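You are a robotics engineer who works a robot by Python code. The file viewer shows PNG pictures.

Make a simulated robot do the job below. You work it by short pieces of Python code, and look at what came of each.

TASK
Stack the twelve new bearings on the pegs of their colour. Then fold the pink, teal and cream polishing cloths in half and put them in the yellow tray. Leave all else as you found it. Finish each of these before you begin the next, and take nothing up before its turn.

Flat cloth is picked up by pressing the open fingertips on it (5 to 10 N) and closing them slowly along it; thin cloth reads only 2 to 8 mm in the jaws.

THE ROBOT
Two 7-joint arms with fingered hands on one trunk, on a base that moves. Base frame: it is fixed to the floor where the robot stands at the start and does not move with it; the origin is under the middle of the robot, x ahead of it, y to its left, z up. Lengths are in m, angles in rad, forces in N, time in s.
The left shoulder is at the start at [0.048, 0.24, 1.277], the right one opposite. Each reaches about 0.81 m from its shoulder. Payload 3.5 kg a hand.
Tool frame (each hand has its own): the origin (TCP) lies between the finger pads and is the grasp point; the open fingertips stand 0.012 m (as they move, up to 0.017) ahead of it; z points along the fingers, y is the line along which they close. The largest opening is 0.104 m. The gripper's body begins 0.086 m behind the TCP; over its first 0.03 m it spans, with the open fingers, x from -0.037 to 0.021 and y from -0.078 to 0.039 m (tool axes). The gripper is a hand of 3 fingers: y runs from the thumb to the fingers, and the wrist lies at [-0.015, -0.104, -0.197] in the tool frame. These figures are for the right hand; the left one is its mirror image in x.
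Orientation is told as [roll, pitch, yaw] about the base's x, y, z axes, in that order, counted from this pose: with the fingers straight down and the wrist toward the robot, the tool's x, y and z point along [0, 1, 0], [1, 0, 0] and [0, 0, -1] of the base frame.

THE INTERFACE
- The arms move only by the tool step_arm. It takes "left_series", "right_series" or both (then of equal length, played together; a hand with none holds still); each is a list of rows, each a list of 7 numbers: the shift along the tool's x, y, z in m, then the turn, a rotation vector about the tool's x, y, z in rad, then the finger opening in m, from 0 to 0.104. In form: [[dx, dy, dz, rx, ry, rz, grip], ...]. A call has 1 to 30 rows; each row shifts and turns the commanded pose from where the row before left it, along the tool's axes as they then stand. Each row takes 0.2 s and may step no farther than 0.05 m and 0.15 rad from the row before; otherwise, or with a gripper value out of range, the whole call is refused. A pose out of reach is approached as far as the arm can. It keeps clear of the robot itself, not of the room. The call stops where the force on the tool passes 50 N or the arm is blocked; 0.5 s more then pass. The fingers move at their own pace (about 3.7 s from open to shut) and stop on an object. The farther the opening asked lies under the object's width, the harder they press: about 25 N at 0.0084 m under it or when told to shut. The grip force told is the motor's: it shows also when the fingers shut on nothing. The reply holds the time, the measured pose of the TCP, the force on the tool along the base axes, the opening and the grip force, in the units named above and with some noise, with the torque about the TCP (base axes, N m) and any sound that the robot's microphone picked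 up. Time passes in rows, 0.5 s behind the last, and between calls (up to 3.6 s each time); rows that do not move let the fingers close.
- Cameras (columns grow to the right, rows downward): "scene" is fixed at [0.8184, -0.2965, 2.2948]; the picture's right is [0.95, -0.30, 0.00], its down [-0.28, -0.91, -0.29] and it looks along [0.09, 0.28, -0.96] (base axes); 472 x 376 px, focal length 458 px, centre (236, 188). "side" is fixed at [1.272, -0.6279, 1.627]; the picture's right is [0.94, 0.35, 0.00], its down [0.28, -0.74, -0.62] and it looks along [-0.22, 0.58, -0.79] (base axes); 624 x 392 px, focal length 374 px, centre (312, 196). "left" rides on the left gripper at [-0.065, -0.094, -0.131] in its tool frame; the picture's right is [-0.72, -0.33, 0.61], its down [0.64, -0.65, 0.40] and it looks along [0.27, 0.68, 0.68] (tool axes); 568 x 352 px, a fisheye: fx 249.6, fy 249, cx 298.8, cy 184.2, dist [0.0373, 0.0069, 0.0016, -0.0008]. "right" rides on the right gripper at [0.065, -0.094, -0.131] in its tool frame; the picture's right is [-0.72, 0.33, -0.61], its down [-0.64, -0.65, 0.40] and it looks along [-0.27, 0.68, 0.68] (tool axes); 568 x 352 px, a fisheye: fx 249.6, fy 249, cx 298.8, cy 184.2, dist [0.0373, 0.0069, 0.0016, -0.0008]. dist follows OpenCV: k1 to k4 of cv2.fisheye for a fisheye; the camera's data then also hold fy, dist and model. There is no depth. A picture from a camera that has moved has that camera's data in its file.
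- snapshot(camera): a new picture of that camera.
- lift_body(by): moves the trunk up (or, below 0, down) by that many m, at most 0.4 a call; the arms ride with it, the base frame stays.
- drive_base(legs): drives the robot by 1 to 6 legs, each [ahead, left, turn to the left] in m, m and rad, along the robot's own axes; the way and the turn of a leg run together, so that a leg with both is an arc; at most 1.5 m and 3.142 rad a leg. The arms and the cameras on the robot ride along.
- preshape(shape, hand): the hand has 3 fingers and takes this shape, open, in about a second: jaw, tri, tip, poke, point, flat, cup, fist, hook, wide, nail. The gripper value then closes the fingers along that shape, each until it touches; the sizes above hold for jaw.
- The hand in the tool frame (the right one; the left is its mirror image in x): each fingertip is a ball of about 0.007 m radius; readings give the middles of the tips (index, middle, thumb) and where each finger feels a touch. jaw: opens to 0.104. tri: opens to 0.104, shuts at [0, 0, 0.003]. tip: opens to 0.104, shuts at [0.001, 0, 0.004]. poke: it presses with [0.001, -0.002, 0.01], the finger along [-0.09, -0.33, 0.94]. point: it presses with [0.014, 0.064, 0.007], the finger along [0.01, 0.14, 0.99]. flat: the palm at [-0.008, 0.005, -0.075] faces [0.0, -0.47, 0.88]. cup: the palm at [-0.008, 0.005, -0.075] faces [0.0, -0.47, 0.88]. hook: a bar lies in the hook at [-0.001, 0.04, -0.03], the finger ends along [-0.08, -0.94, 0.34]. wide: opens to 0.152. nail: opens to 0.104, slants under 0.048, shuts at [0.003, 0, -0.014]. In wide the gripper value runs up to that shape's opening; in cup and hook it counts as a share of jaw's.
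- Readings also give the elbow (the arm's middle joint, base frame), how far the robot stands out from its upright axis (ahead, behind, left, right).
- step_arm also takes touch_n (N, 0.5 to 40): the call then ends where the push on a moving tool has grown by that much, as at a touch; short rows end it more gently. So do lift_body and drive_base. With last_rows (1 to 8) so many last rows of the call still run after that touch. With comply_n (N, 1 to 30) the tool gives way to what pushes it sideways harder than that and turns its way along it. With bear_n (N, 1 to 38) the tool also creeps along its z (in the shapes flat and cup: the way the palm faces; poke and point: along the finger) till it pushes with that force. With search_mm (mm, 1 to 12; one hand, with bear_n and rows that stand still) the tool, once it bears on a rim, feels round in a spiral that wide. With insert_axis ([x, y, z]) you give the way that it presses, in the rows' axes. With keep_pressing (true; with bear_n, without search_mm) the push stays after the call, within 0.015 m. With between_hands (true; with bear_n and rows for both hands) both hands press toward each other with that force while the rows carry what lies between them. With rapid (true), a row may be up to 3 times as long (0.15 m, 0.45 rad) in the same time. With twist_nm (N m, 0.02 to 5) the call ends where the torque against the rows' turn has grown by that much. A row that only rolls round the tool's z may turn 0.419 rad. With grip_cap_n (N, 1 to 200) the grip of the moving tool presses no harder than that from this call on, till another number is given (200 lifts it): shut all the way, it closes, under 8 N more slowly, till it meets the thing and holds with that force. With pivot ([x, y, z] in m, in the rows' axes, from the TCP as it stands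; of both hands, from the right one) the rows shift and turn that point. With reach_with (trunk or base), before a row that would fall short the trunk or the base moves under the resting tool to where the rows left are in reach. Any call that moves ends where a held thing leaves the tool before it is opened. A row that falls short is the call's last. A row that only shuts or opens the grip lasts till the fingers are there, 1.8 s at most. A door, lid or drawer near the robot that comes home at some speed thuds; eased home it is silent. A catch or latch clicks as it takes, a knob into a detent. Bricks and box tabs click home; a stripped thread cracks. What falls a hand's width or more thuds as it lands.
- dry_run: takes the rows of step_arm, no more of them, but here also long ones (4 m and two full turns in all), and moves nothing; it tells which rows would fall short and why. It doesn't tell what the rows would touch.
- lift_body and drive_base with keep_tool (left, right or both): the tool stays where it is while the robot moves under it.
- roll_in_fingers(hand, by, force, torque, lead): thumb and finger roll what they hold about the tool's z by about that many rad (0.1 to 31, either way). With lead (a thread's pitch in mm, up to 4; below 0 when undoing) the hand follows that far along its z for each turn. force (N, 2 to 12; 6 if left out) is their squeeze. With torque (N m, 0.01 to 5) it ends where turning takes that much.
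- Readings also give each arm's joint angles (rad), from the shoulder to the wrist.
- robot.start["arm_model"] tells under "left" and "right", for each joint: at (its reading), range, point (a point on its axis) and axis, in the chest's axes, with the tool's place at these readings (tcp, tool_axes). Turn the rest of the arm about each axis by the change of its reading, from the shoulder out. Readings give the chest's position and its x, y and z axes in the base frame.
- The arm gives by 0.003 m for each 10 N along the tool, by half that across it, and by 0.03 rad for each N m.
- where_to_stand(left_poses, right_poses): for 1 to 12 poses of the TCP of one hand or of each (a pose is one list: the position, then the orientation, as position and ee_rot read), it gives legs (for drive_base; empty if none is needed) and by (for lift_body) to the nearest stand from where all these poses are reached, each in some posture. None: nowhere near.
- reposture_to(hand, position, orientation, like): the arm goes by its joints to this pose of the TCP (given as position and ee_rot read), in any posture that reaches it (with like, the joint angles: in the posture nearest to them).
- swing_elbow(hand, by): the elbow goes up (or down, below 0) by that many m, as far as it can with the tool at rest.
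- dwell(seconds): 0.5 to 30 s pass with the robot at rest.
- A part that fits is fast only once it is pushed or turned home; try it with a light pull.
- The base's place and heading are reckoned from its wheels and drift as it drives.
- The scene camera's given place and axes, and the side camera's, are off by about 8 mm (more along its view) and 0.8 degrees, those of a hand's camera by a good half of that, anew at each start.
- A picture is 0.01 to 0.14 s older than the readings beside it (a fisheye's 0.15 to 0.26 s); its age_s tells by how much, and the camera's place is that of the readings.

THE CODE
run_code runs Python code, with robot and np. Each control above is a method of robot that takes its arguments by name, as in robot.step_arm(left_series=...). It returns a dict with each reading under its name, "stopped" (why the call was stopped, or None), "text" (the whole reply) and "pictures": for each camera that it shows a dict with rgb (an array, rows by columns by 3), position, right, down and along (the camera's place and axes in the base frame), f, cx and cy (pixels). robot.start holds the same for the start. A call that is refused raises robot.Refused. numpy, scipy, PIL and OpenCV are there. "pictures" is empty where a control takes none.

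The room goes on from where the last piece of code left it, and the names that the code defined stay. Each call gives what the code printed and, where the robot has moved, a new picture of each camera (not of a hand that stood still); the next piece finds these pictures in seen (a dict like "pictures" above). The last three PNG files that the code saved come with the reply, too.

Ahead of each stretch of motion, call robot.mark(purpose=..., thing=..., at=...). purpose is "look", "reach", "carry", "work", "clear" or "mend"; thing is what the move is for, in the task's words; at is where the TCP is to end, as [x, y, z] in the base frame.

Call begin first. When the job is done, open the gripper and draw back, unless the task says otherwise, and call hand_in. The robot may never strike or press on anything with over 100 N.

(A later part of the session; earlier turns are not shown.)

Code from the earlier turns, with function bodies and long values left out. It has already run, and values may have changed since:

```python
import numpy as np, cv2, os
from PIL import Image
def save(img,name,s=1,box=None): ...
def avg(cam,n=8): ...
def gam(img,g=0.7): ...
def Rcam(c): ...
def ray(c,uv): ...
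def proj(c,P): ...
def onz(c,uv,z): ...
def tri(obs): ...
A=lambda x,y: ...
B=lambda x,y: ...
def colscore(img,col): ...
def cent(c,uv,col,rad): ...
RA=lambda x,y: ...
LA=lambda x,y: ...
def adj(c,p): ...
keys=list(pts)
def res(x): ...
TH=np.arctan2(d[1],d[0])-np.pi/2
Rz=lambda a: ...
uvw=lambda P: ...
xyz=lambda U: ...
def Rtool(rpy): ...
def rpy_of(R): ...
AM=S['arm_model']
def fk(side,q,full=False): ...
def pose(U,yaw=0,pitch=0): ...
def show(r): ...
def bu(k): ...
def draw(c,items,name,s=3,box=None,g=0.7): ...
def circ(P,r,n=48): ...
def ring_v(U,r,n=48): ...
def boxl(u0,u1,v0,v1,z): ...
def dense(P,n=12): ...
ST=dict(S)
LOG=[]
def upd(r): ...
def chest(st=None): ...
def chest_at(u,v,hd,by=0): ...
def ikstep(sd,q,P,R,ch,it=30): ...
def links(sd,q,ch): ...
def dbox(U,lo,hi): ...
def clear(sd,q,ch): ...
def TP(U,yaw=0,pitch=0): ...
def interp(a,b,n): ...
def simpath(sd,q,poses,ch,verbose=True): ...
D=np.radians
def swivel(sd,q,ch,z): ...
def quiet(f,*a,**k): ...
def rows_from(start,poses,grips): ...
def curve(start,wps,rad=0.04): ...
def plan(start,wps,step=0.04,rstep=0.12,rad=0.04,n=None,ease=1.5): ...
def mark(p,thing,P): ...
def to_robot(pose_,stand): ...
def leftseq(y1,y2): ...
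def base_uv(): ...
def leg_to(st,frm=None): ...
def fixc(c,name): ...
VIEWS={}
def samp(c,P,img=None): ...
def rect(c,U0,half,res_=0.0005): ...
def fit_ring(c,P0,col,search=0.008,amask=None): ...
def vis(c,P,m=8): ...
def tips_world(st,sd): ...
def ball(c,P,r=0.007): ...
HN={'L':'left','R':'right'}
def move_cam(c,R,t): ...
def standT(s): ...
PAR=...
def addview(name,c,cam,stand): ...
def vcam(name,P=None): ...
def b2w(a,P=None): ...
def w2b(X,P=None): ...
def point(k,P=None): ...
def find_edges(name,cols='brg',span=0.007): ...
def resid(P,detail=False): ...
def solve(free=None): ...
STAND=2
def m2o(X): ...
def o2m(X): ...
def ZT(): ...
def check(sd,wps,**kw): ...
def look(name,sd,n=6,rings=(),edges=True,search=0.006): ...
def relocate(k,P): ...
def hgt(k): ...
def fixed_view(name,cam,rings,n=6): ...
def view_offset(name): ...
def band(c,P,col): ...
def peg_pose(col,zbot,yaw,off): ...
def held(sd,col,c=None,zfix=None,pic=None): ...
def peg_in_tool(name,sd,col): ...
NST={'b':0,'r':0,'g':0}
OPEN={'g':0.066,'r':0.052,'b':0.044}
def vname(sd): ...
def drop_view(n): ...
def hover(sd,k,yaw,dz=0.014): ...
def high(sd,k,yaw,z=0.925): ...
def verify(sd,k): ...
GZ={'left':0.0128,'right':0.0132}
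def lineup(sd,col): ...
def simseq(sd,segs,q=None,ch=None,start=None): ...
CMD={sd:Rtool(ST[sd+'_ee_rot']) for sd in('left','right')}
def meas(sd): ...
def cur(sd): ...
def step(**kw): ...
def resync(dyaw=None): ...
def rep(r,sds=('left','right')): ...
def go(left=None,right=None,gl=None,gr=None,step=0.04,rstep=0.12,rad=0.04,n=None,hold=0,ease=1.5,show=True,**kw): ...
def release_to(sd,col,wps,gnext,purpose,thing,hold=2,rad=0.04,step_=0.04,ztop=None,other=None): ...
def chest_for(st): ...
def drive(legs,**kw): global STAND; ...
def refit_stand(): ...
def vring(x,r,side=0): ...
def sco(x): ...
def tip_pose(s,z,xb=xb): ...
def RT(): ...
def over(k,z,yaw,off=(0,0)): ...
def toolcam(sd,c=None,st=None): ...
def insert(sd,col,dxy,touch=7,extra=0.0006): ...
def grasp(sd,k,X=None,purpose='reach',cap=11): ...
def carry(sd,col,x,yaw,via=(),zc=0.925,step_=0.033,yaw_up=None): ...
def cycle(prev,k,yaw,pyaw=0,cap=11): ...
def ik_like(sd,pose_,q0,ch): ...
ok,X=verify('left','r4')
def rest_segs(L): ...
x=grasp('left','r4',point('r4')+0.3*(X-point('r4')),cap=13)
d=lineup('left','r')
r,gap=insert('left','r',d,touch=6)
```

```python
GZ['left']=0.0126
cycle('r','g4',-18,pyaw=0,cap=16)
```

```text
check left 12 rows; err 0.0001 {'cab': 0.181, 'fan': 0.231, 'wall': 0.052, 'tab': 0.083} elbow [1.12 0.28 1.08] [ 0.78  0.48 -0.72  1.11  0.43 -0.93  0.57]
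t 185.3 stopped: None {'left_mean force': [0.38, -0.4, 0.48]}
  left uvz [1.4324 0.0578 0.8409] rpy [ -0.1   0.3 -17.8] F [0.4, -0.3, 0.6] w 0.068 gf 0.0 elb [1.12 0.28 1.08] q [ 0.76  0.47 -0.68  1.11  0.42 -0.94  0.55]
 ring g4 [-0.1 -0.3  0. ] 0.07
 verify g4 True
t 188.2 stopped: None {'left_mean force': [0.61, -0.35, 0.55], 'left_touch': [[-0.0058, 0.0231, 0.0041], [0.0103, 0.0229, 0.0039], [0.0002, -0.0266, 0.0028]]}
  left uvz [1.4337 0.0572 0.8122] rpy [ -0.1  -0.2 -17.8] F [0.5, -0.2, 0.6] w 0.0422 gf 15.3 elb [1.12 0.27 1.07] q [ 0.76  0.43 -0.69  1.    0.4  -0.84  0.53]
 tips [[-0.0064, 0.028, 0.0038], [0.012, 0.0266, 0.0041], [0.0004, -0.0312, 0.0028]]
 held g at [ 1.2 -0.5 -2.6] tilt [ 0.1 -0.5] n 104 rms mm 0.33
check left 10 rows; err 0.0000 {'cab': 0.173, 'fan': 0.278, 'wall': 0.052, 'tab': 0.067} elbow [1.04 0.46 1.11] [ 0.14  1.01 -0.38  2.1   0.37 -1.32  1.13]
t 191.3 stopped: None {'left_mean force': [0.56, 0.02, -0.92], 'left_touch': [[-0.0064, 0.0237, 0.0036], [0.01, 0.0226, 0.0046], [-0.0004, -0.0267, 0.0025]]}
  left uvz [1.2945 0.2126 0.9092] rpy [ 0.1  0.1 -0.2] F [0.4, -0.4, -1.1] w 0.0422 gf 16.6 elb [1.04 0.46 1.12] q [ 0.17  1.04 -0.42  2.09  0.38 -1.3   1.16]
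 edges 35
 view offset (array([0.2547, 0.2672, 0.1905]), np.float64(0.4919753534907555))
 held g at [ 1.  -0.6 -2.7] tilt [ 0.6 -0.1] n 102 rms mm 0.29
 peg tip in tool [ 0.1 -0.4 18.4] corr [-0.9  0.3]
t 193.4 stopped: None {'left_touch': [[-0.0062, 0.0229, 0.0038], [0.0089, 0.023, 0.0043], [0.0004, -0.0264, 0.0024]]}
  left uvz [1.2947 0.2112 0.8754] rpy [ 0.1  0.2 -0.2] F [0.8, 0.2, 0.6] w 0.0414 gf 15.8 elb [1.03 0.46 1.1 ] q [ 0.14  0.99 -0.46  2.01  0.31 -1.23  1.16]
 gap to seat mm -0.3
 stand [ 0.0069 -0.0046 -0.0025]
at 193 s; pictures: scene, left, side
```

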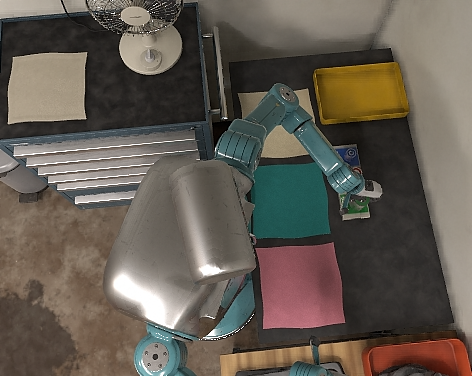

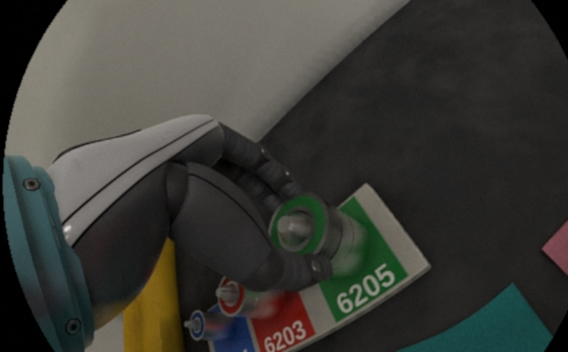

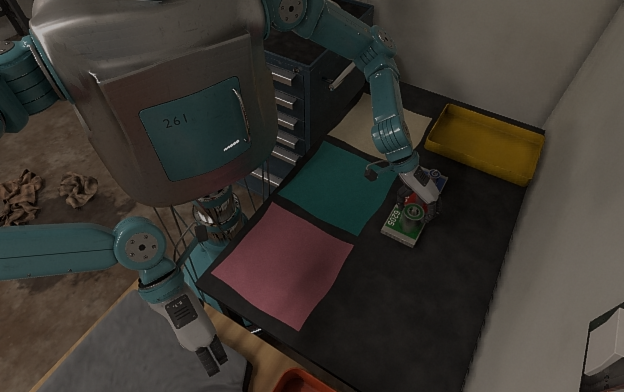

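```python
def mapcam(name,stand):
    sd=HN[name[0]]; return move_cam(adj(VIEWS[name][0],PAR['cam_'+sd]),*standT(PAR['s_%d'%stand]))
def ortho(c,u0,u1,v0,v1,z,res_=0.001,g=0.7,grid=True):
    uu,vv=np.meshgrid(np.arange(u1,u0,-res_),np.arange(v1,v0,-res_),indexing='ij'); X=xyz(np.stack([uu,vv,0*uu+z],-1))
    im=samp(c,X); uv=proj(c,X); H,Wd=c['rgb'].shape[:2]; im[(uv[...,0]<0)|(uv[...,1]<0)|(uv[...,0]>Wd)|(uv[...,1]>H)]=0
    im=np.ascontiguousarray(gam(im,g))
    if grid:
        for u in np.arange(np.ceil(u0*20)/20,u1,0.05):
            y=int(round((u1-u)/res_)); cv2.putText(im,'%.2f'%u,(2,y+4),0,0.38,(255,255,255),1)
            for v in np.arange(np.ceil(v0*20)/20,v1,0.05): cv2.drawMarker(im,(int(round((v1-v)/res_)),y),(255,255,255),cv2.MARKER_CROSS,5,1)
        for v in np.arange(np.ceil(v0*20)/20,v1,0.05): cv2.putText(im,'%.2f'%v,(int(round((v1-v)/res_))-14,im.shape[0]-4),0,0.38,(255,255,255),1)
    return im
Image.fromarray(ortho(vcam('side'),0.9,1.56,-0.22,0.8,ZT()+0.002,0.0008)).save('a.png')
Image.fromarray(np.concatenate([ortho(mapcam('R1',1),0.92,1.24,-0.19,0.12,ZT()+0.002,0.0005,grid=False),ortho(mapcam('L1',1),0.92,1.24,0.1,0.41,ZT()+0.002,0.0005,grid=False)],1)).save('b.png')
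Image.fromarray(np.concatenate([ortho(vcam('scene'),1.2,1.56,0.48,0.75,z,0.0005) for z in(0.803,0.836)],1)).save('c.png')
for k in keys:
    if k[:3] in('cre','tea','pin','tra','tab'): print(k,np.round(uvw(point(k)),3))
```

```text
cream_nl [0.947 0.665 0.802]
cream_fl [1.204 0.659 0.802]
cream_fr [1.2   0.404 0.802]
cream_nr [0.944 0.41  0.802]
teal_nl [0.948 0.381 0.802]
teal_fl [1.205 0.374 0.802]
teal_fr [1.201 0.12  0.802]
teal_nr [0.944 0.128 0.802]
pink_nl [0.947 0.096 0.802]
pink_fl [1.205 0.09  0.802]
pink_fr [ 1.201 -0.164  0.802]
pink_nr [ 0.943 -0.157  0.802]
tab_nl [0.929 0.797 0.8  ]
tab_fl [1.539 0.797 0.8  ]
tab_nr [ 0.929 -0.199  0.8  ]
tray_nl [1.231 0.714 0.834]
tray_nr [1.227 0.516 0.832]
tray_fl [1.533 0.712 0.839]
tray_fr [1.535 0.515 0.833]
at 193 s; pictures: a.png, b.png, c.png
```

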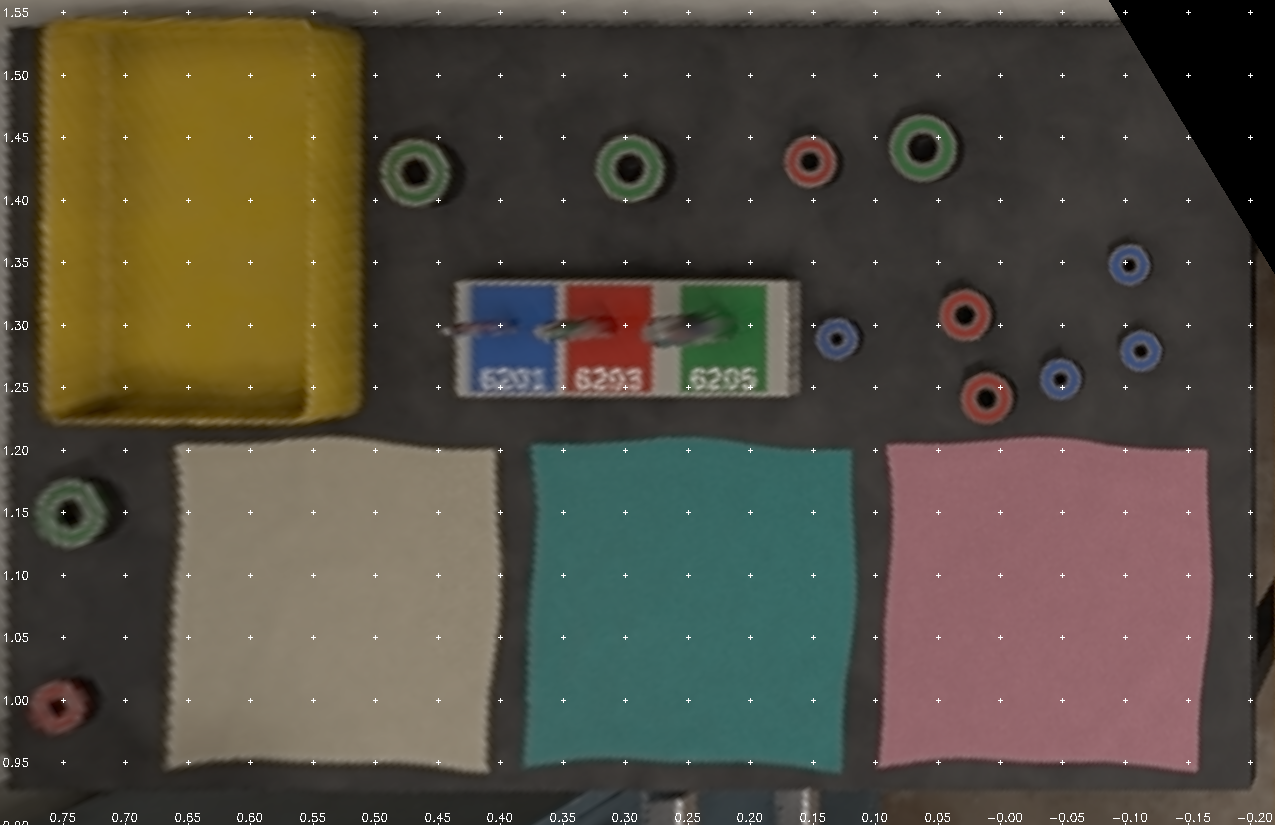

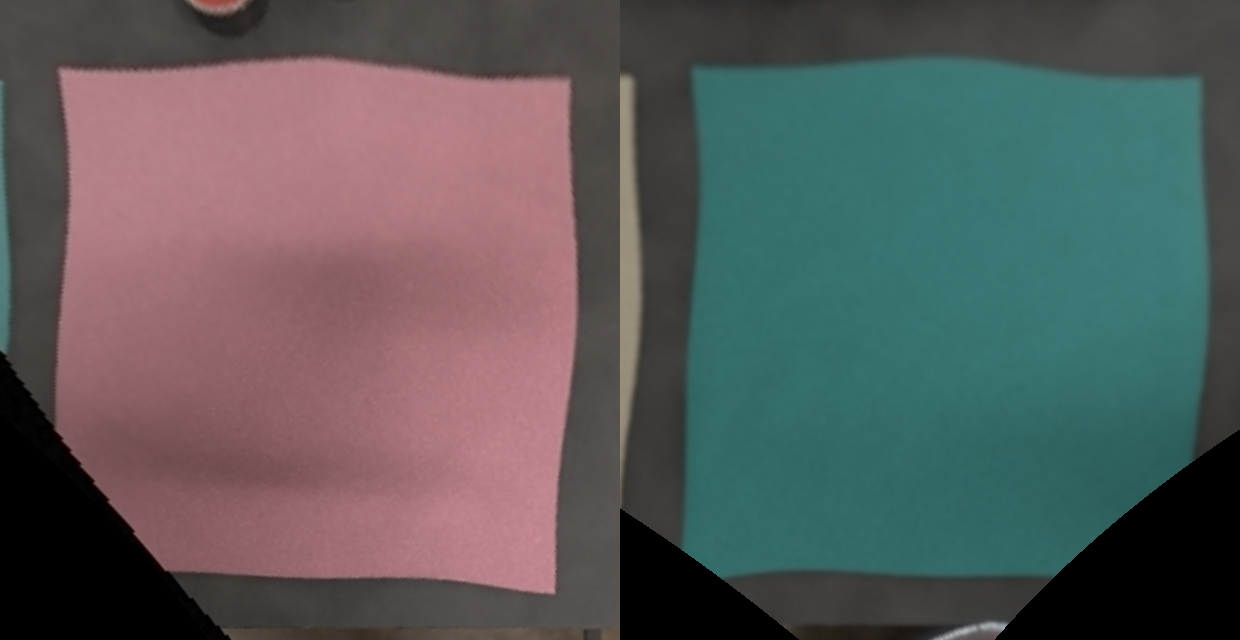

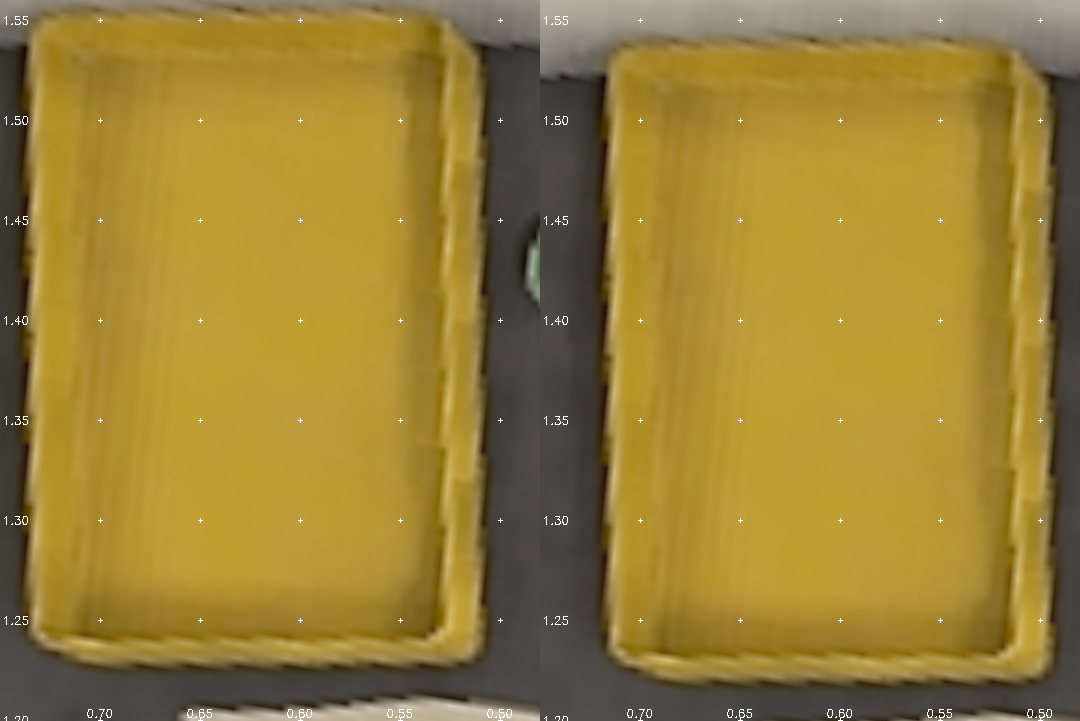

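```python
def MP(U,yaw=0,pitch=0,roll=0):
    """pose given in the map's table coordinates -> told frame"""
    return m2o(xyz(U)),Rz(TH+D(yaw))@Rtool([D(roll),D(pitch),0])
def pose_after(sd,q,ch): 
    s_,e_,w_,p_,Rt=links(sd,q,ch); return p_,Rt
P,R=cur('left'); up=(np.r_[P[:2],0.94],R); qL=simseq('left',[[up]])
for st in[(0.68,0.05,D(-12)),(0.70,0.03,D(-10))]:
    ch=chest_for(st); print(st)
    for sd,v,yw,q in(('left',0.058,-10,qL),('right',-0.126,10,np.array(ST['right_joint angles']))):
        a=pose_after(sd,q,ch); print(sd,np.round(uvw(a[0]),2),clear(sd,q,ch))
        q=simseq(sd,[[MP([1.074,v,0.9],yw),MP([1.074,v,0.815],yw)],[MP([1.06,v,0.96],yw)],[MP([1.19,v,0.825],yw,15)]],q,ch,a)
```

```text
[1.29 0.21 0.94] err 0.0002 dq 0.06 {'cab': 0.17, 'fan': 0.278, 'wall': 0.188, 'tab': 0.126} elbow [1.05 0.47 1.13] [ 0.2   1.08 -0.38  2.15  0.45 -1.38  1.15]
(0.68, 0.05, np.float64(-0.20943951023931956))
left [1.17 0.33 0.94] {'cab': 0.089, 'fan': 0.136, 'wall': 0.312, 'tab': 0.165}
[1.07 0.06 0.82] err 0.0000 dq 0.12 {'cab': 0.037, 'fan': 0.137, 'wall': 0.316, 'tab': 0.045} elbow [0.88 0.36 1.01] [ 0.33  0.43 -1.04  1.95 -0.14 -1.41  1.14]
[1.05 0.06 0.96] err 0.0000 dq 0.12 {'cab': 0.065, 'fan': 0.259, 'wall': 0.418, 'tab': 0.045} elbow [0.92 0.33 1.02] [ 0.48  0.37 -0.94  2.34  0.   -1.92  1.02]
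[1.18 0.06 0.83] err 0.0000 dq 0.19 {'cab': 0.106, 'fan': 0.296, 'wall': 0.3, 'tab': 0.048} elbow [0.96 0.3  1.04] [ 0.64  0.28 -0.82  1.46  0.32 -1.4   0.78]
right [ 1.1  -0.21  0.97] {'cab': 0.618, 'fan': 0.818, 'wall': 0.381, 'tab': 0.217}
[ 1.07 -0.12  0.82] err 0.0176 dq 0.11 {'cab': 0.523, 'fan': 0.744, 'wall': 0.384, 'tab': 0.057} elbow [ 0.9  -0.37  1.17] [ 1.32  0.52 -2.12  1.85 -2.86  0.91 -1.48]
[ 1.05 -0.12  0.96] err 0.0107 dq 0.10 {'cab': 0.523, 'fan': 0.743, 'wall': 0.42, 'tab': 0.068} elbow [ 0.89 -0.41  1.26] [ 1.64  0.66 -2.03  2.24 -2.58  1.1  -1.59]
[ 1.18 -0.12  0.83] err 0.0001 dq 0.24 {'cab': 0.541, 'fan': 0.746, 'wall': 0.3, 'tab': 0.088} elbow [ 0.95 -0.29  1.2 ] [ 1.44  0.2  -2.1   1.14 -1.88  0.68 -2.29]
(0.7, 0.03, np.float64(-0.17453292519943295))
left [1.18 0.33 0.94] {'cab': 0.089, 'fan': 0.148, 'wall': 0.302, 'tab': 0.164}
[1.07 0.06 0.82] err 0.0000 dq 0.12 {'cab': 0.04, 'fan': 0.149, 'wall': 0.307, 'tab': 0.046} elbow [0.88 0.36 1.01] [ 0.29  0.47 -1.05  2.01 -0.17 -1.4   1.13]
[1.05 0.06 0.96] err 0.0000 dq 0.12 {'cab': 0.065, 'fan': 0.259, 'wall': 0.418, 'tab': 0.044} elbow [0.92 0.33 1.01] [ 0.44  0.39 -0.96  2.41 -0.02 -1.93  1.  ]
[1.18 0.06 0.83] err 0.0000 dq 0.18 {'cab': 0.106, 'fan': 0.297, 'wall': 0.3, 'tab': 0.045} elbow [0.96 0.3  1.03] [ 0.6   0.31 -0.82  1.55  0.31 -1.42  0.77]
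right [ 1.13 -0.22  0.97] {'cab': 0.635, 'fan': 0.833, 'wall': 0.351, 'tab': 0.218}
[ 1.07 -0.12  0.82] err 0.0350 dq 0.11 {'cab': 0.522, 'fan': 0.744, 'wall': 0.357, 'tab': 0.058} elbow [ 0.94 -0.38  1.18] [ 1.35  0.49 -2.21  1.94 -2.86  1.01 -1.33]
[ 1.05 -0.12  0.96] err 0.0286 dq 0.10 {'cab': 0.523, 'fan': 0.743, 'wall': 0.423, 'tab': 0.068} elbow [ 0.94 -0.41  1.27] [ 1.7   0.61 -2.12  2.33 -2.62  1.17 -1.42]
[ 1.18 -0.12  0.83] err 0.0002 dq 0.22 {'cab': 0.541, 'fan': 0.746, 'wall': 0.3, 'tab': 0.088} elbow [ 0.99 -0.31  1.22] [ 1.5   0.21 -2.21  1.3  -1.98  0.66 -2.05]
at 193 s; pictures: none, as the robot has not moved
```

```python
P,R=cur('left'); up=(np.r_[P[:2],0.94],R)
mark('clear','green bearing',up[0])
step(left_series=[[0,0,0,0,0,0,OPEN['g']-0.004]])
r=go(left=[up])
mark('reach','pink polishing cloth',xyz([1.17,0.33,0.94]))
r=drive([leg_to((0.675,0.05,D(-12)))]); rep(r)
cl=avg('left',6); sdn=avg('side',8)
save(gam(cl['rgb'],0.6),'a.png',4,(270,90,568,352))
save(gam(sdn['rgb'],0.6),'b.png',9,(370,155,470,265))
```

```text
t 195.8 stopped: None {}
  left uvz [1.2945 0.2112 0.9398] rpy [ 0.1  0.2 -0.2] F [0.4, -0.2, 0.0] w 0.0623 gf 0.1 elb [1.05 0.47 1.13] q [ 0.21  1.09 -0.4   2.15  0.46 -1.37  1.16]
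base [0.6758 0.0519] -11.692659369247904
t 197.5 stopped: None {}
  left uvz [1.1693 0.329  0.9394] rpy [ 0.   0.  12.8] F [0.8, -0.3, 0.5] w 0.0623 gf 0.1 elb [0.87 0.52 1.13] q [ 0.21  1.09 -0.39  2.15  0.45 -1.37  1.16]
  right uvz [ 1.1003 -0.2122  0.9745] rpy [  0.    0.  -11.9] F [0.3, -0.1, 0.3] w 0.0593 gf 0.0 elb [ 0.87 -0.42  1.29] q [ 1.76  0.74 -2.08  2.1  -2.44  1.12 -1.46]
at 198 s; pictures: scene, right, left, side, a.png, b.png
```

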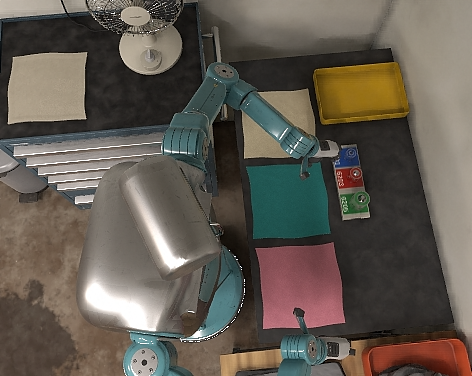

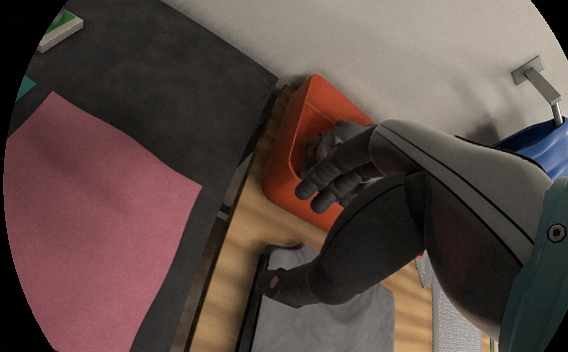

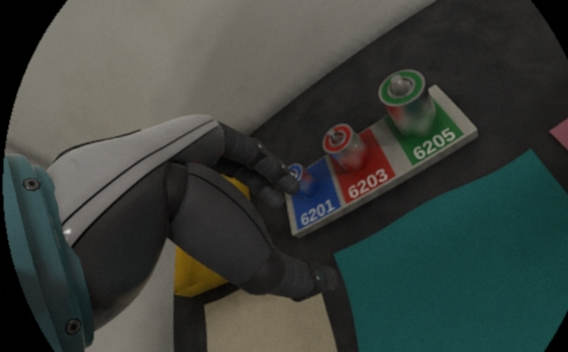

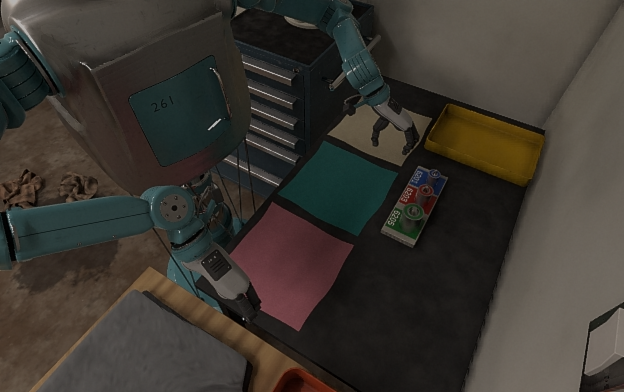

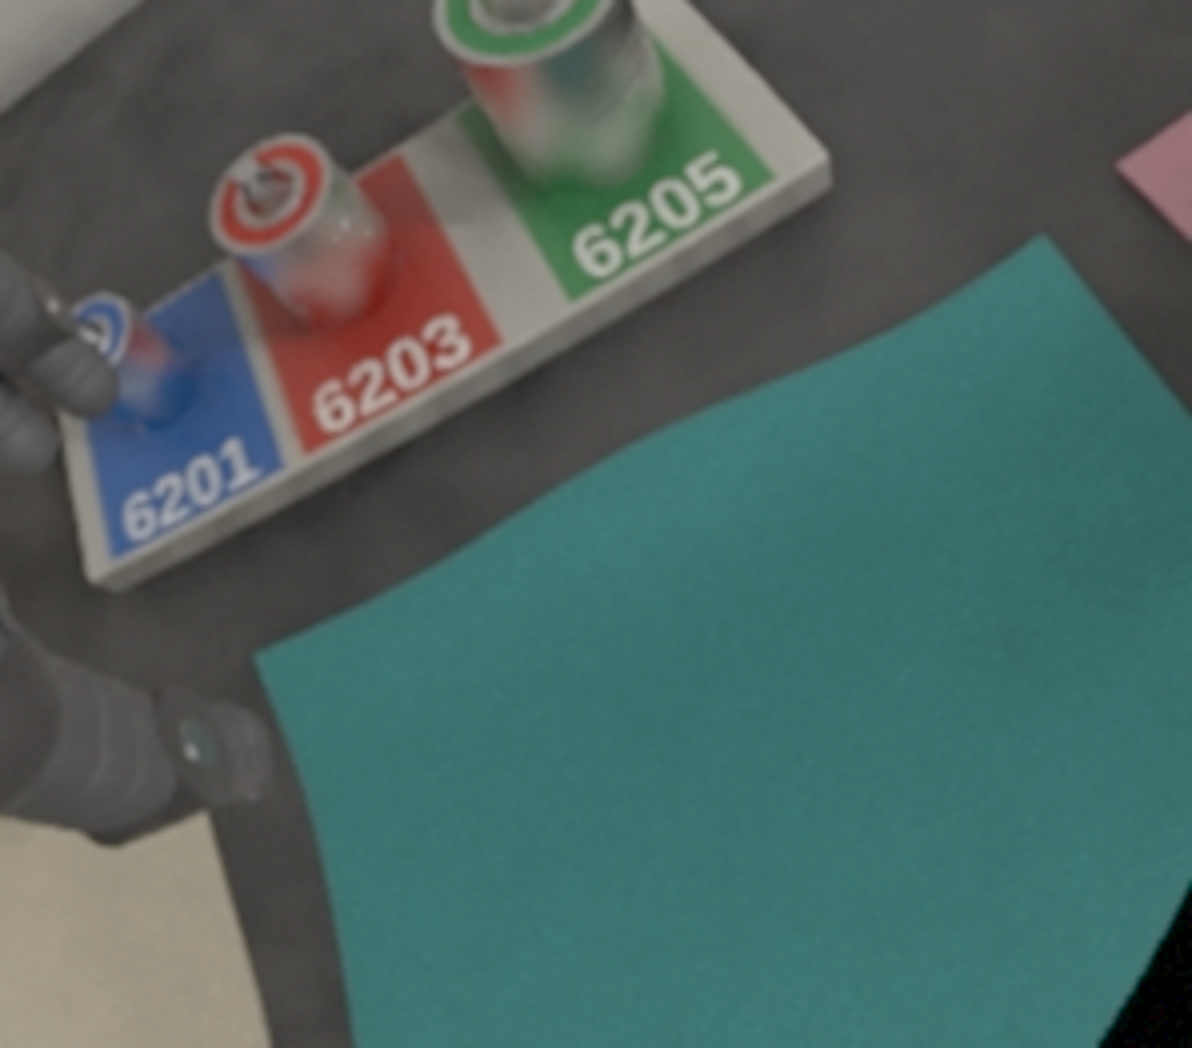

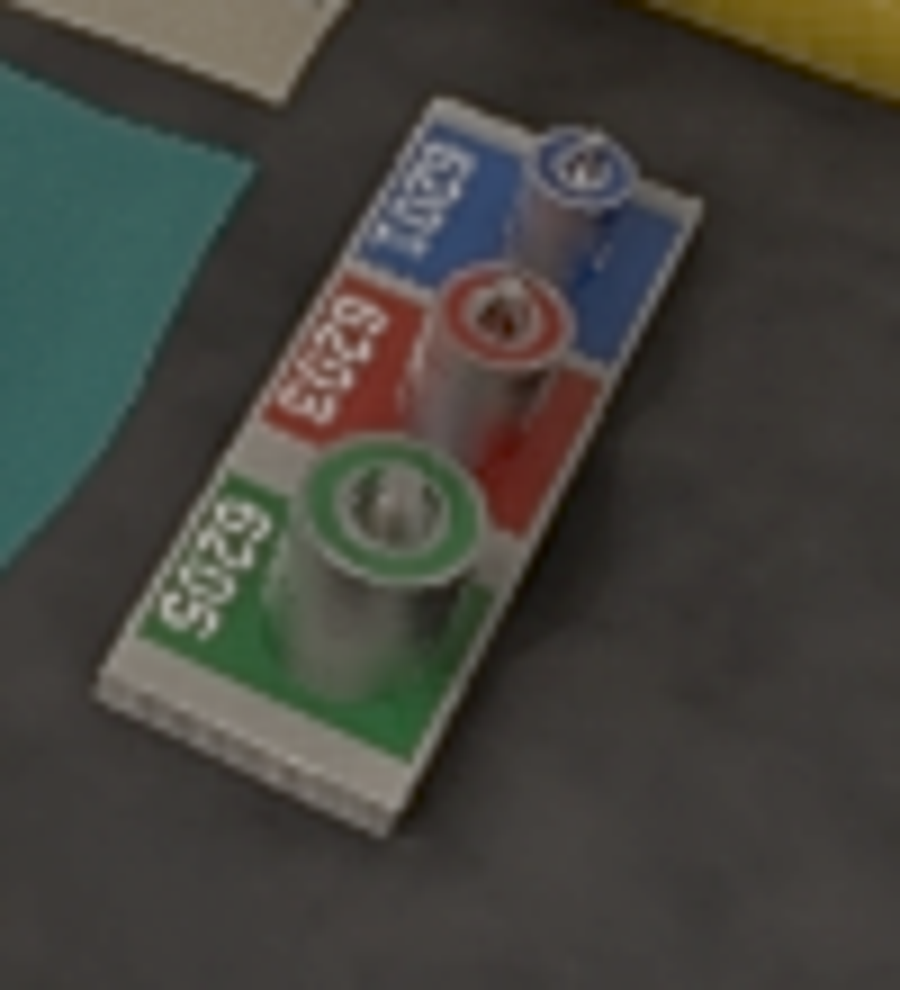

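```python
n=vname('left'); c=look(n,'left'); print(view_offset(n)); refit_stand()
GL=[1.077,0.058]; GRt=[1.073,-0.126]
wl=[MP([1.10,0.10,0.925],-6),MP(GL+[0.87],-10),MP(GL+[0.822],-10)]; wr=[MP([1.08,-0.16,0.93],2),MP(GRt+[0.87],10),MP(GRt+[0.822],10)]
check('left',wl); check('right',wr)
def dry(left=None,right=None,starts=None):
    W_={k:v for k,v in(('left',left),('right',right)) if v is not None}
    n=max(len(w) for w in W_.values()); a={sd+'_series':rows_from(cur(sd),w+[w[-1]]*(n-len(w)),[0.04]*n) for sd,w in W_.items()}
    t=robot.dry_run(**a)['text']; print('dry:',[l for l in t.split('\n') if 'fingertips' not in l]); return 'every row' in t
ok=dry(wl+[MP(GL+[0.812],-10),MP([1.06,0.058,0.96],-10),MP([1.19,0.058,0.825],-10,15)],wr+[MP(GRt+[0.812],10),MP([1.06,-0.126,0.96],10),MP([1.19,-0.126,0.825],10,15)])
if ok:
    mark('reach','pink polishing cloth',wl[-1][0])
    r=go(left=wl,right=wr,gl=0.05,gr=0.05,hold=2,rad=0.05)
```

```text
edges 45
(array([-0.8706, -0.3565, -0.0082]), np.float64(0.2016374091643258))
 stand [ 0.0059 -0.0046 -0.0037]
check left 11 rows; err 0.0000 {'cab': 0.045, 'fan': 0.137, 'wall': 0.319, 'tab': 0.047} elbow [0.89 0.36 1.01] [ 0.37  0.44 -1.05  1.95 -0.11 -1.42  1.14]
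check right 7 rows; err 0.0103 {'cab': 0.523, 'fan': 0.745, 'wall': 0.387, 'tab': 0.064} elbow [ 0.9  -0.37  1.18] [ 1.36  0.52 -2.15  1.86 -2.86  0.91 -1.47]
dry: ['right hand would fall short: row 3, 4 (row 3: joint 5 at its end (1 is at the shoulder); short by 0.006 m and 0.0 rad; another posture of the arm reaches the last pose; with reach_with the robot looks for a place from which the rows are in reach)']
at 198 s; pictures: scene, side
```

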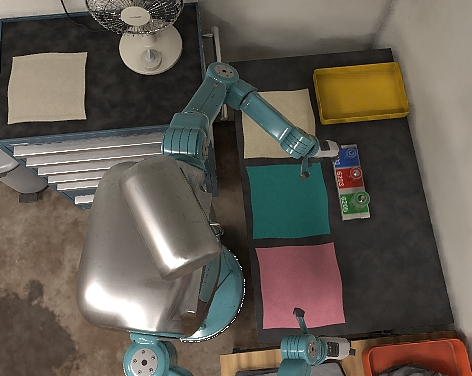

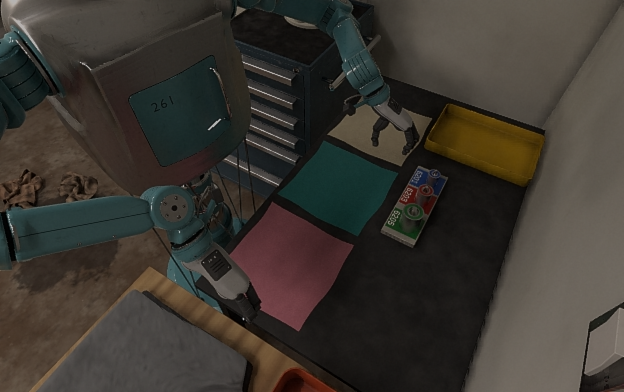

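```python
ch=chest(); rng=np.random.default_rng(0); rg=np.array(AM['right']['range']); tgt=MP(GRt+[0.813],10); sols=[]
for i in range(60):
    q,e=ikstep('right',rg[:,0]+rng.random(7)*(rg[:,1]-rg[:,0]),tgt[0],tgt[1],ch,it=80)
    if e<1e-3: sols.append(q)
for q in sorted(sols,key=lambda q:(q[5]>0,links('right',q,ch)[1][2]))[::2]: print(np.round(q,2),np.round(uvw(links('right',q,ch)[1]),2))
for yw in(5,0,-5):
    wr=[MP([1.08,-0.16,0.93],yw),MP(GRt+[0.87],yw),MP(GRt+[0.811],yw)]; check('right',wr); dry(right=wr)
```

```text
[ 0.03 -0.05 -0.29  1.83  0.01 -1.16 -0.12] [ 0.69 -0.18  0.97]
[ 0.23  0.33 -0.68  1.83  0.13 -1.13  0.39] [ 0.72 -0.29  0.99]
[ 0.74  0.61 -1.38  1.83  0.22 -1.02  1.02] [ 0.8  -0.37  1.07]
[ 1.47  0.41 -2.34  1.83  0.21 -0.86  1.9 ] [ 0.92 -0.35  1.21]
[ 1.51  0.37 -2.4   1.83  0.2  -0.84  1.97] [ 0.93 -0.34  1.22]
check right 8 rows; err 0.0143 {'cab': 0.516, 'fan': 0.738, 'wall': 0.387, 'tab': 0.053} elbow [ 0.9  -0.36  1.18] [ 1.34  0.47 -2.17  1.83 -2.86  0.96 -1.36]
dry: ['right hand would fall short: row 3 (row 3: joint 5 at its end (1 is at the shoulder); short by 0.018 m and 0.0 rad; another posture of the arm reaches the last pose; with reach_with the robot looks for a place from which the rows are in reach)']
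check right 7 rows; err 0.0070 {'cab': 0.51, 'fan': 0.731, 'wall': 0.387, 'tab': 0.053} elbow [ 0.91 -0.35  1.18] [ 1.35  0.44 -2.19  1.83 -2.86  1.03 -1.27]
dry: ['every row is in reach']
check right 7 rows; err 0.0000 {'cab': 0.505, 'fan': 0.725, 'wall': 0.388, 'tab': 0.053} elbow [ 0.91 -0.35  1.17] [ 1.33  0.43 -2.16  1.83 -2.86  1.1  -1.22]
dry: ['every row is in reach']
at 198 s; pictures: scene, side
```

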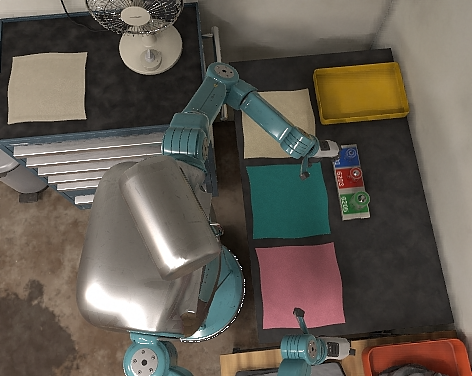

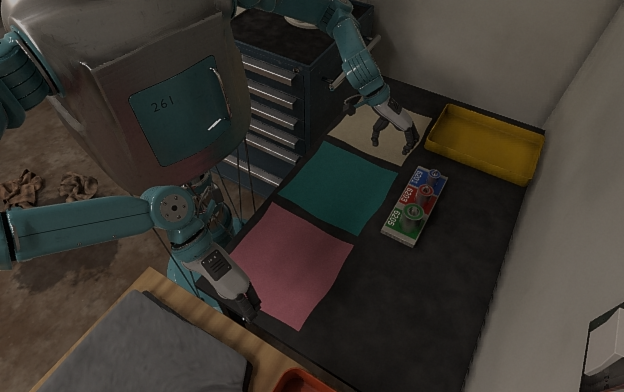

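```python
tg=MP([1.09,-0.14,0.975],6); q0=np.array(ST['right_joint angles'])
for seed in([0.74,0.61,-1.38,2.1,0.22,-1.3,1.02],[1.2,0.7,-1.7,2.1,0.3,-1.3,1.4]):
    q1,e=ik_like('right',tg,seed,ch); print(np.round(q1,2),e)
    for t in np.linspace(0,1,8):
        q=q0+(q1-q0)*t; s_,e_,w_,p_,Rt=links('right',q,ch); print('  ',np.round(uvw(p_),3),np.round(uvw(w_),2),np.round(uvw(e_),2))
```

```text
[ 0.96  0.66 -1.17  2.14  0.55 -1.43  0.98] 4.48280965020869e-05
   [ 1.1   -0.212  0.975] [ 0.99 -0.21  1.17] [ 0.87 -0.43  1.29]
   [ 1.045 -0.071  0.987] [ 0.99 -0.19  1.17] [ 0.87 -0.42  1.27]
   [1.035 0.022 1.074] [ 0.99 -0.17  1.17] [ 0.87 -0.42  1.24]
   [1.082 0.038 1.164] [ 0.99 -0.16  1.17] [ 0.87 -0.41  1.22]
   [ 1.151 -0.009  1.192] [ 0.99 -0.16  1.17] [ 0.87 -0.41  1.19]
   [ 1.191 -0.074  1.143] [ 0.98 -0.16  1.17] [ 0.86 -0.41  1.17]
   [ 1.168 -0.121  1.052] [ 0.98 -0.16  1.17] [ 0.85 -0.4   1.15]
   [ 1.085 -0.137  0.975] [ 0.98 -0.16  1.17] [ 0.84 -0.4   1.12]
[ 1.35  0.72 -1.61  2.14  0.64 -1.25  1.25] 7.516304884446756e-06
   [ 1.1   -0.212  0.975] [ 0.99 -0.21  1.17] [ 0.87 -0.43  1.29]
   [ 1.046 -0.093  0.98 ] [ 0.99 -0.2   1.17] [ 0.87 -0.42  1.28]
   [ 1.036 -0.007  1.048] [ 0.99 -0.19  1.17] [ 0.87 -0.42  1.26]
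   [1.077 0.018 1.118] [ 0.99 -0.18  1.17] [ 0.87 -0.42  1.25]
   [ 1.136 -0.01   1.142] [ 0.99 -0.18  1.17] [ 0.87 -0.42  1.24]
   [ 1.171 -0.062  1.107] [ 0.99 -0.17  1.17] [ 0.87 -0.42  1.23]
   [ 1.154 -0.108  1.038] [ 0.98 -0.17  1.17] [ 0.87 -0.42  1.21]
   [ 1.085 -0.137  0.975] [ 0.98 -0.16  1.17] [ 0.87 -0.42  1.2 ]
at 198 s; pictures: none, as the robot has not moved
```

```python
tg=MP([1.075,-0.128,0.93],10); q1,e=ik_like('right',tg,[1.25,0.7,-1.7,2.1,0.3,-1.2,1.4],ch); print(np.round(q1,2),e)
mark('reach','pink polishing cloth',tg[0])
r=upd(robot.reposture_to(hand='right',position=[float(a) for a in tg[0]],orientation=[float(a) for a in rpy_of(tg[1])],like=[float(a) for a in q1])); CMD['right']=meas('right')[1]; rep(r)
wr=[MP(GRt+[0.822],10)]
check('right',wr)
ok=dry(wl+[MP(GL+[0.812],-10),MP([1.06,0.058,0.96],-10),MP([1.19,0.058,0.825],-10,15)],wr*3+[MP(GRt+[0.812],10),MP([1.06,-0.126,0.96],10),MP([1.19,-0.126,0.825],10,15)])
if ok:
    mark('reach','pink polishing cloth',wl[-1][0])
    r=go(left=wl,right=wr,gl=0.05,gr=0.05,hold=2,rad=0.05)
```

```text
[ 1.29  0.7  -1.72  2.12  0.51 -1.15  1.28] 3.569986910073645e-05
t 201.7 stopped: None {}
  left uvz [1.1688 0.329  0.9396] rpy [ 0.   0.  12.8] F [0.4, 0.6, -0.4] w 0.0623 gf 0.1 elb [0.87 0.52 1.13] q [ 0.21  1.09 -0.39  2.15  0.46 -1.37  1.16]
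  right uvz [ 1.0694 -0.125   0.9303] rpy [ 0.  -0.1 10.1] F [0.8, 0.5, 0.4] w 0.0593 gf 0.0 elb [ 0.86 -0.41  1.17] q [ 1.23  0.71 -1.64  2.12  0.51 -1.18  1.23]
check right 5 rows; err 0.0000 {'cab': 0.524, 'fan': 0.745, 'wall': 0.415, 'tab': 0.064} elbow [ 0.85 -0.39  1.12] [ 1.03  0.62 -1.72  1.86  0.26 -0.99  1.29]
dry: ['every row is in reach']
t 204.3 stopped: None {'left_mean force': [0.53, -0.09, -0.06], 'right_mean force': [0.4, -0.5, -0.22]}
  left uvz [1.0696 0.0615 0.8216] rpy [  0.   -0.2 -10.1] F [0.4, -0.3, 0.3] w 0.0498 gf 0.2 elb [0.89 0.36 1.01] q [ 0.36  0.44 -1.05  1.96 -0.12 -1.42  1.14]
  right uvz [ 1.0673 -0.1231  0.8214] rpy [-0.1  0.   9.7] F [0.2, -0.7, -0.2] w 0.049 gf 0.0 elb [ 0.85 -0.39  1.12] q [ 1.03  0.62 -1.74  1.86  0.26 -0.99  1.31]
at 204 s; pictures: scene, right, left, side
```

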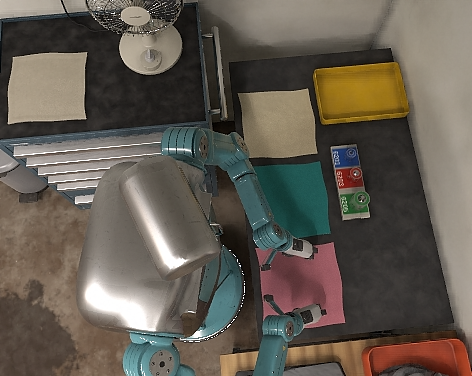

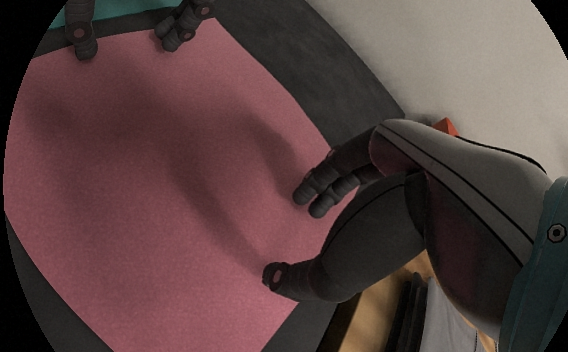

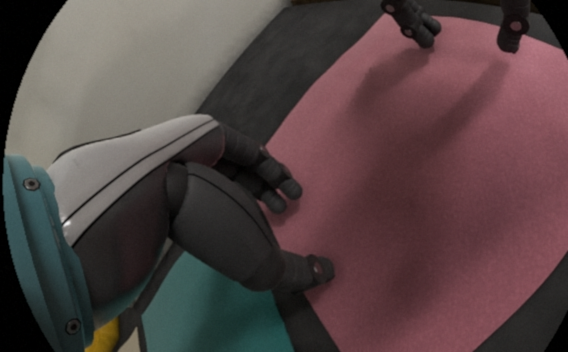

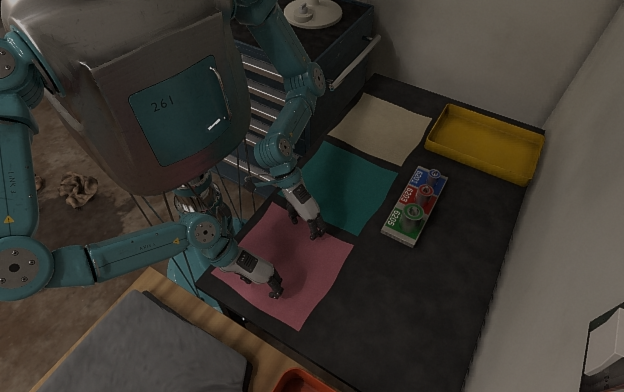

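```python
def pinch(sds,w0,dz=0.006,bear=7,ncl=9,thing='cloth',tilt=-0.012):
    rows=[[0,0,dz*0.65,tilt,0,0,w0],[0,0,dz*0.35,0,0,0,w0]]+[[0,0,0,0,0,0,w0]]*3
    rows+=[[0,0,0,0,0,0,float(g)] for g in np.linspace(w0,0,ncl+1)[1:]]+[[0,0,0,0,0,0,0.0]]*2
    mark('work',thing,cur(sds[0])[0]-[0,0,dz+0.002])
    r=step(**{sd+'_series':rows for sd in sds},bear_n=bear,grip_cap_n=25); rep(r,sds)
    for sd in sds: print(sd,r[sd+'_fingertips'])
    return r
r=pinch(['left','right'],0.05,thing='pink polishing cloth')
save(gam(avg('side',6)['rgb'],0.6),'a.png',6,(195,180,375,345))
```

```text
t 209.8 stopped: stopped in row 13 (left hand): the held thing left the tool; the commanded pose is now the measured one {'left_mean force': [1.06, 0.37, 6.9], 'right_mean force': [1.29, -0.49, 6.87]}
  left uvz [1.0716 0.0608 0.8109] rpy [ -0.2  -1.1 -10.1] F [0.8, 0.5, 1.8] w 0.0076 gf 22.0 elb [0.88 0.36 1.01] q [ 0.35  0.44 -1.05  1.92 -0.15 -1.37  1.16]
  right uvz [ 1.0687 -0.1222  0.8116] rpy [-0.1 -0.8  9.9] F [0.1, 0.5, 0.5] w 0.0068 gf 20.8 elb [ 0.84 -0.38  1.12] q [ 1.    0.61 -1.73  1.83  0.21 -0.96  1.32]
left [[-0.0062, 0.0074, 0.0029], [0.0109, 0.0083, 0.0021], [-0.0012, -0.0007, -0.0004]]
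right [[0.0045, 0.0088, 0.0035], [-0.0112, 0.0082, 0.0025], [-0.0001, 0.0027, -0.002]]
at 211 s; pictures: scene, right, left, side, a.png
```

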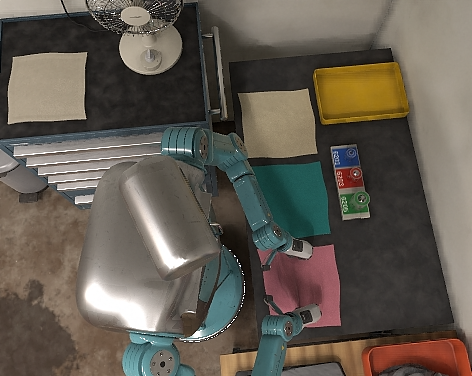

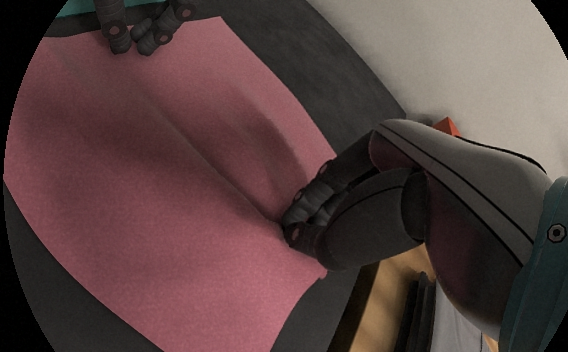

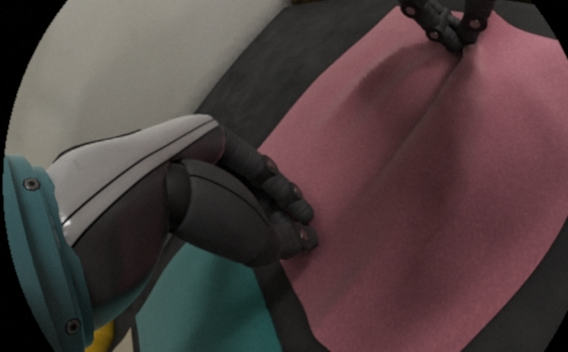

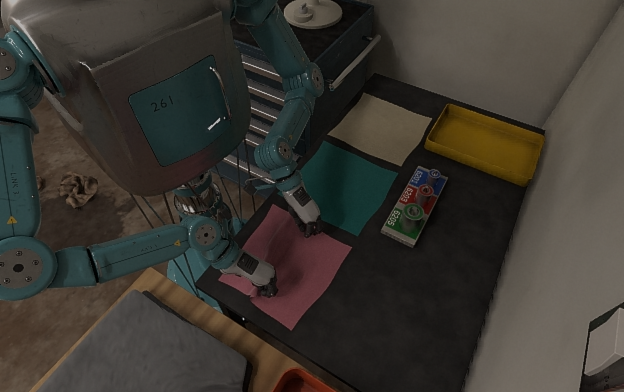

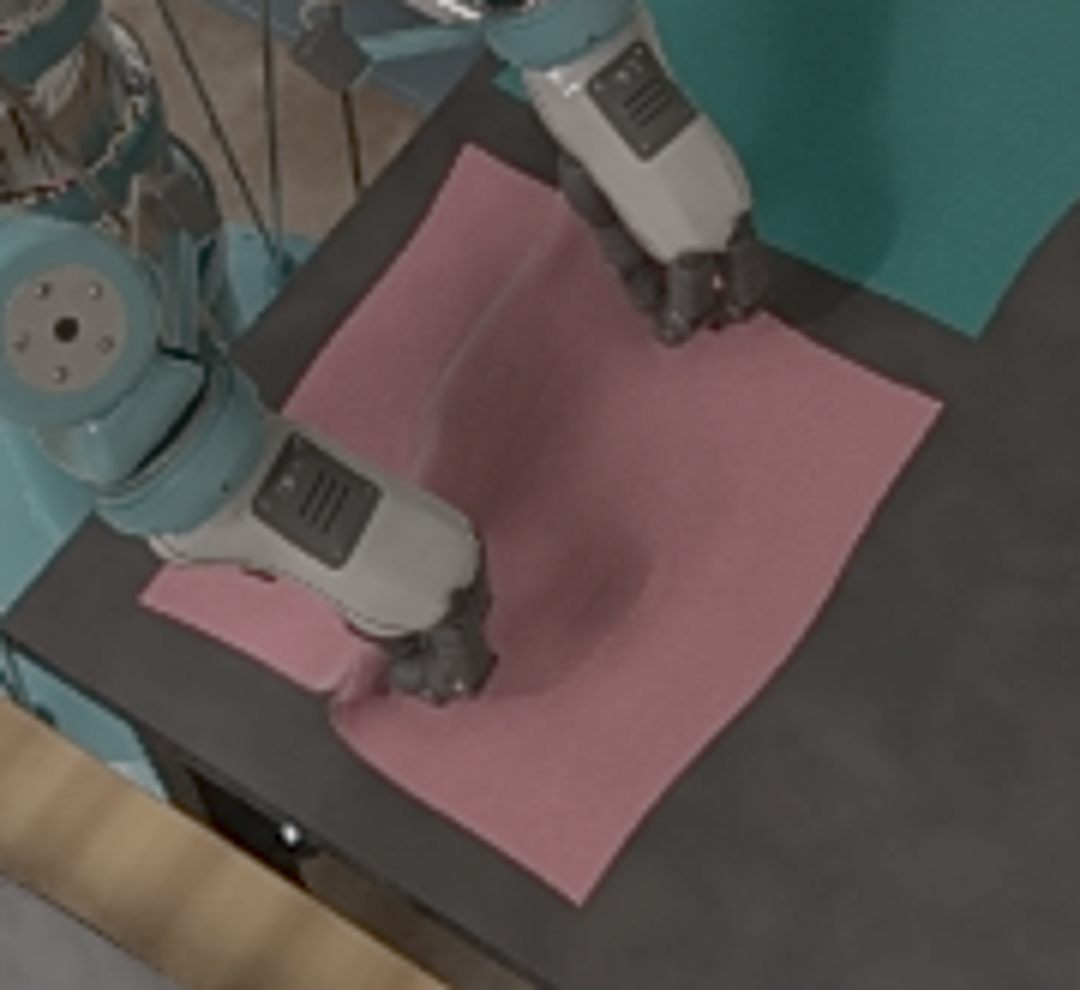

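```python
def hcam(sd,c=None,n=4):
    c=c or avg(sd,n); return move_cam(adj(c,PAR['cam_'+sd]),*standT(PAR['s_%d'%STAND]))
def fcam(cam,n=6): return adj(avg(cam,n),PAR['cam_'+cam])
def orthos(box,z=None,res_=0.0006,cams=('side','scene'),name='a.png',g=0.6):
    z=z or ZT()+0.002
    Image.fromarray(np.concatenate([ortho(fcam(k) if k in('side','scene') else hcam(k),*box,z,res_,g) for k in cams],1)).save(name)
orthos((0.91,1.24,-0.2,0.13)); orthos((0.91,1.24,-0.2,0.13),cams=('left','right'),name='b.png')
save(np.concatenate([gam(seen['left']['rgb'],0.6)[100:352,200:568],gam(seen['right']['rgb'],0.6)[100:352,60:428]],1),'c.png',2)
for l in LOG[-1:]: print(l['text'])
```

```text
clock: 209.8
left_position: [1.0644, -0.1383, 0.8109]
left_ee_rot: [-0.003, -0.019, -0.363]
left_force: [0.8, 0.5, 1.8]
left_mean force: [1.06, 0.37, 6.9]
left_wrist_torque: [-0.03, -0.03, -0.01]
left_grip_width: 0.0076
left_gripper_force: 22.0
left_shape: jaw
left_fingertips: [[-0.0062, 0.0074, 0.0029], [0.0109, 0.0083, 0.0021], [-0.0012, -0.0007, -0.0004]]
left_joint angles: [0.346, 0.436, -1.051, 1.918, -0.152, -1.37, 1.159]
left_elbow: [0.932, 0.192, 1.007]
right_position: [1.0277, -0.3177, 0.8116]
right_ee_rot: [-0.002, -0.014, -0.014]
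right_force: [0.1, 0.5, 0.5]
right_mean force: [1.29, -0.49, 6.87]
right_wrist_torque: [-0.08, 0.01, -0.05]
right_grip_width: 0.0068
right_gripper_force: 20.8
right_shape: jaw
right_fingertips: [[0.0045, 0.0088, 0.0035], [-0.0112, 0.0082, 0.0025], [-0.0001, 0.0027, -0.002]]
right_joint angles: [1.002, 0.611, -1.726, 1.827, 0.211, -0.965, 1.316]
right_elbow: [0.759, -0.533, 1.115]
left joints allow a turn about the tool's z of: [4.363, -1.222]
right joints allow a turn about the tool's z of: [2.443, -1.047]
trunk travel left (down, up): [-0.372, 0.382]
robot x, y, heading: [0.6734, -0.0738, -0.39]
stands out: [0.47, 0.24, 0.42, 0.45]
chest position: [0.6986, -0.0848, 1.2782]
chest axes: [[0.9205, -0.3831, -0.0768], [0.3843, 0.9232, -0.0002], [0.071, -0.0294, 0.997]]
stopped in row 13 (left hand): the held thing left the tool; the commanded pose is now the measured one
at 211 s; pictures: a.png, b.png, c.png
```

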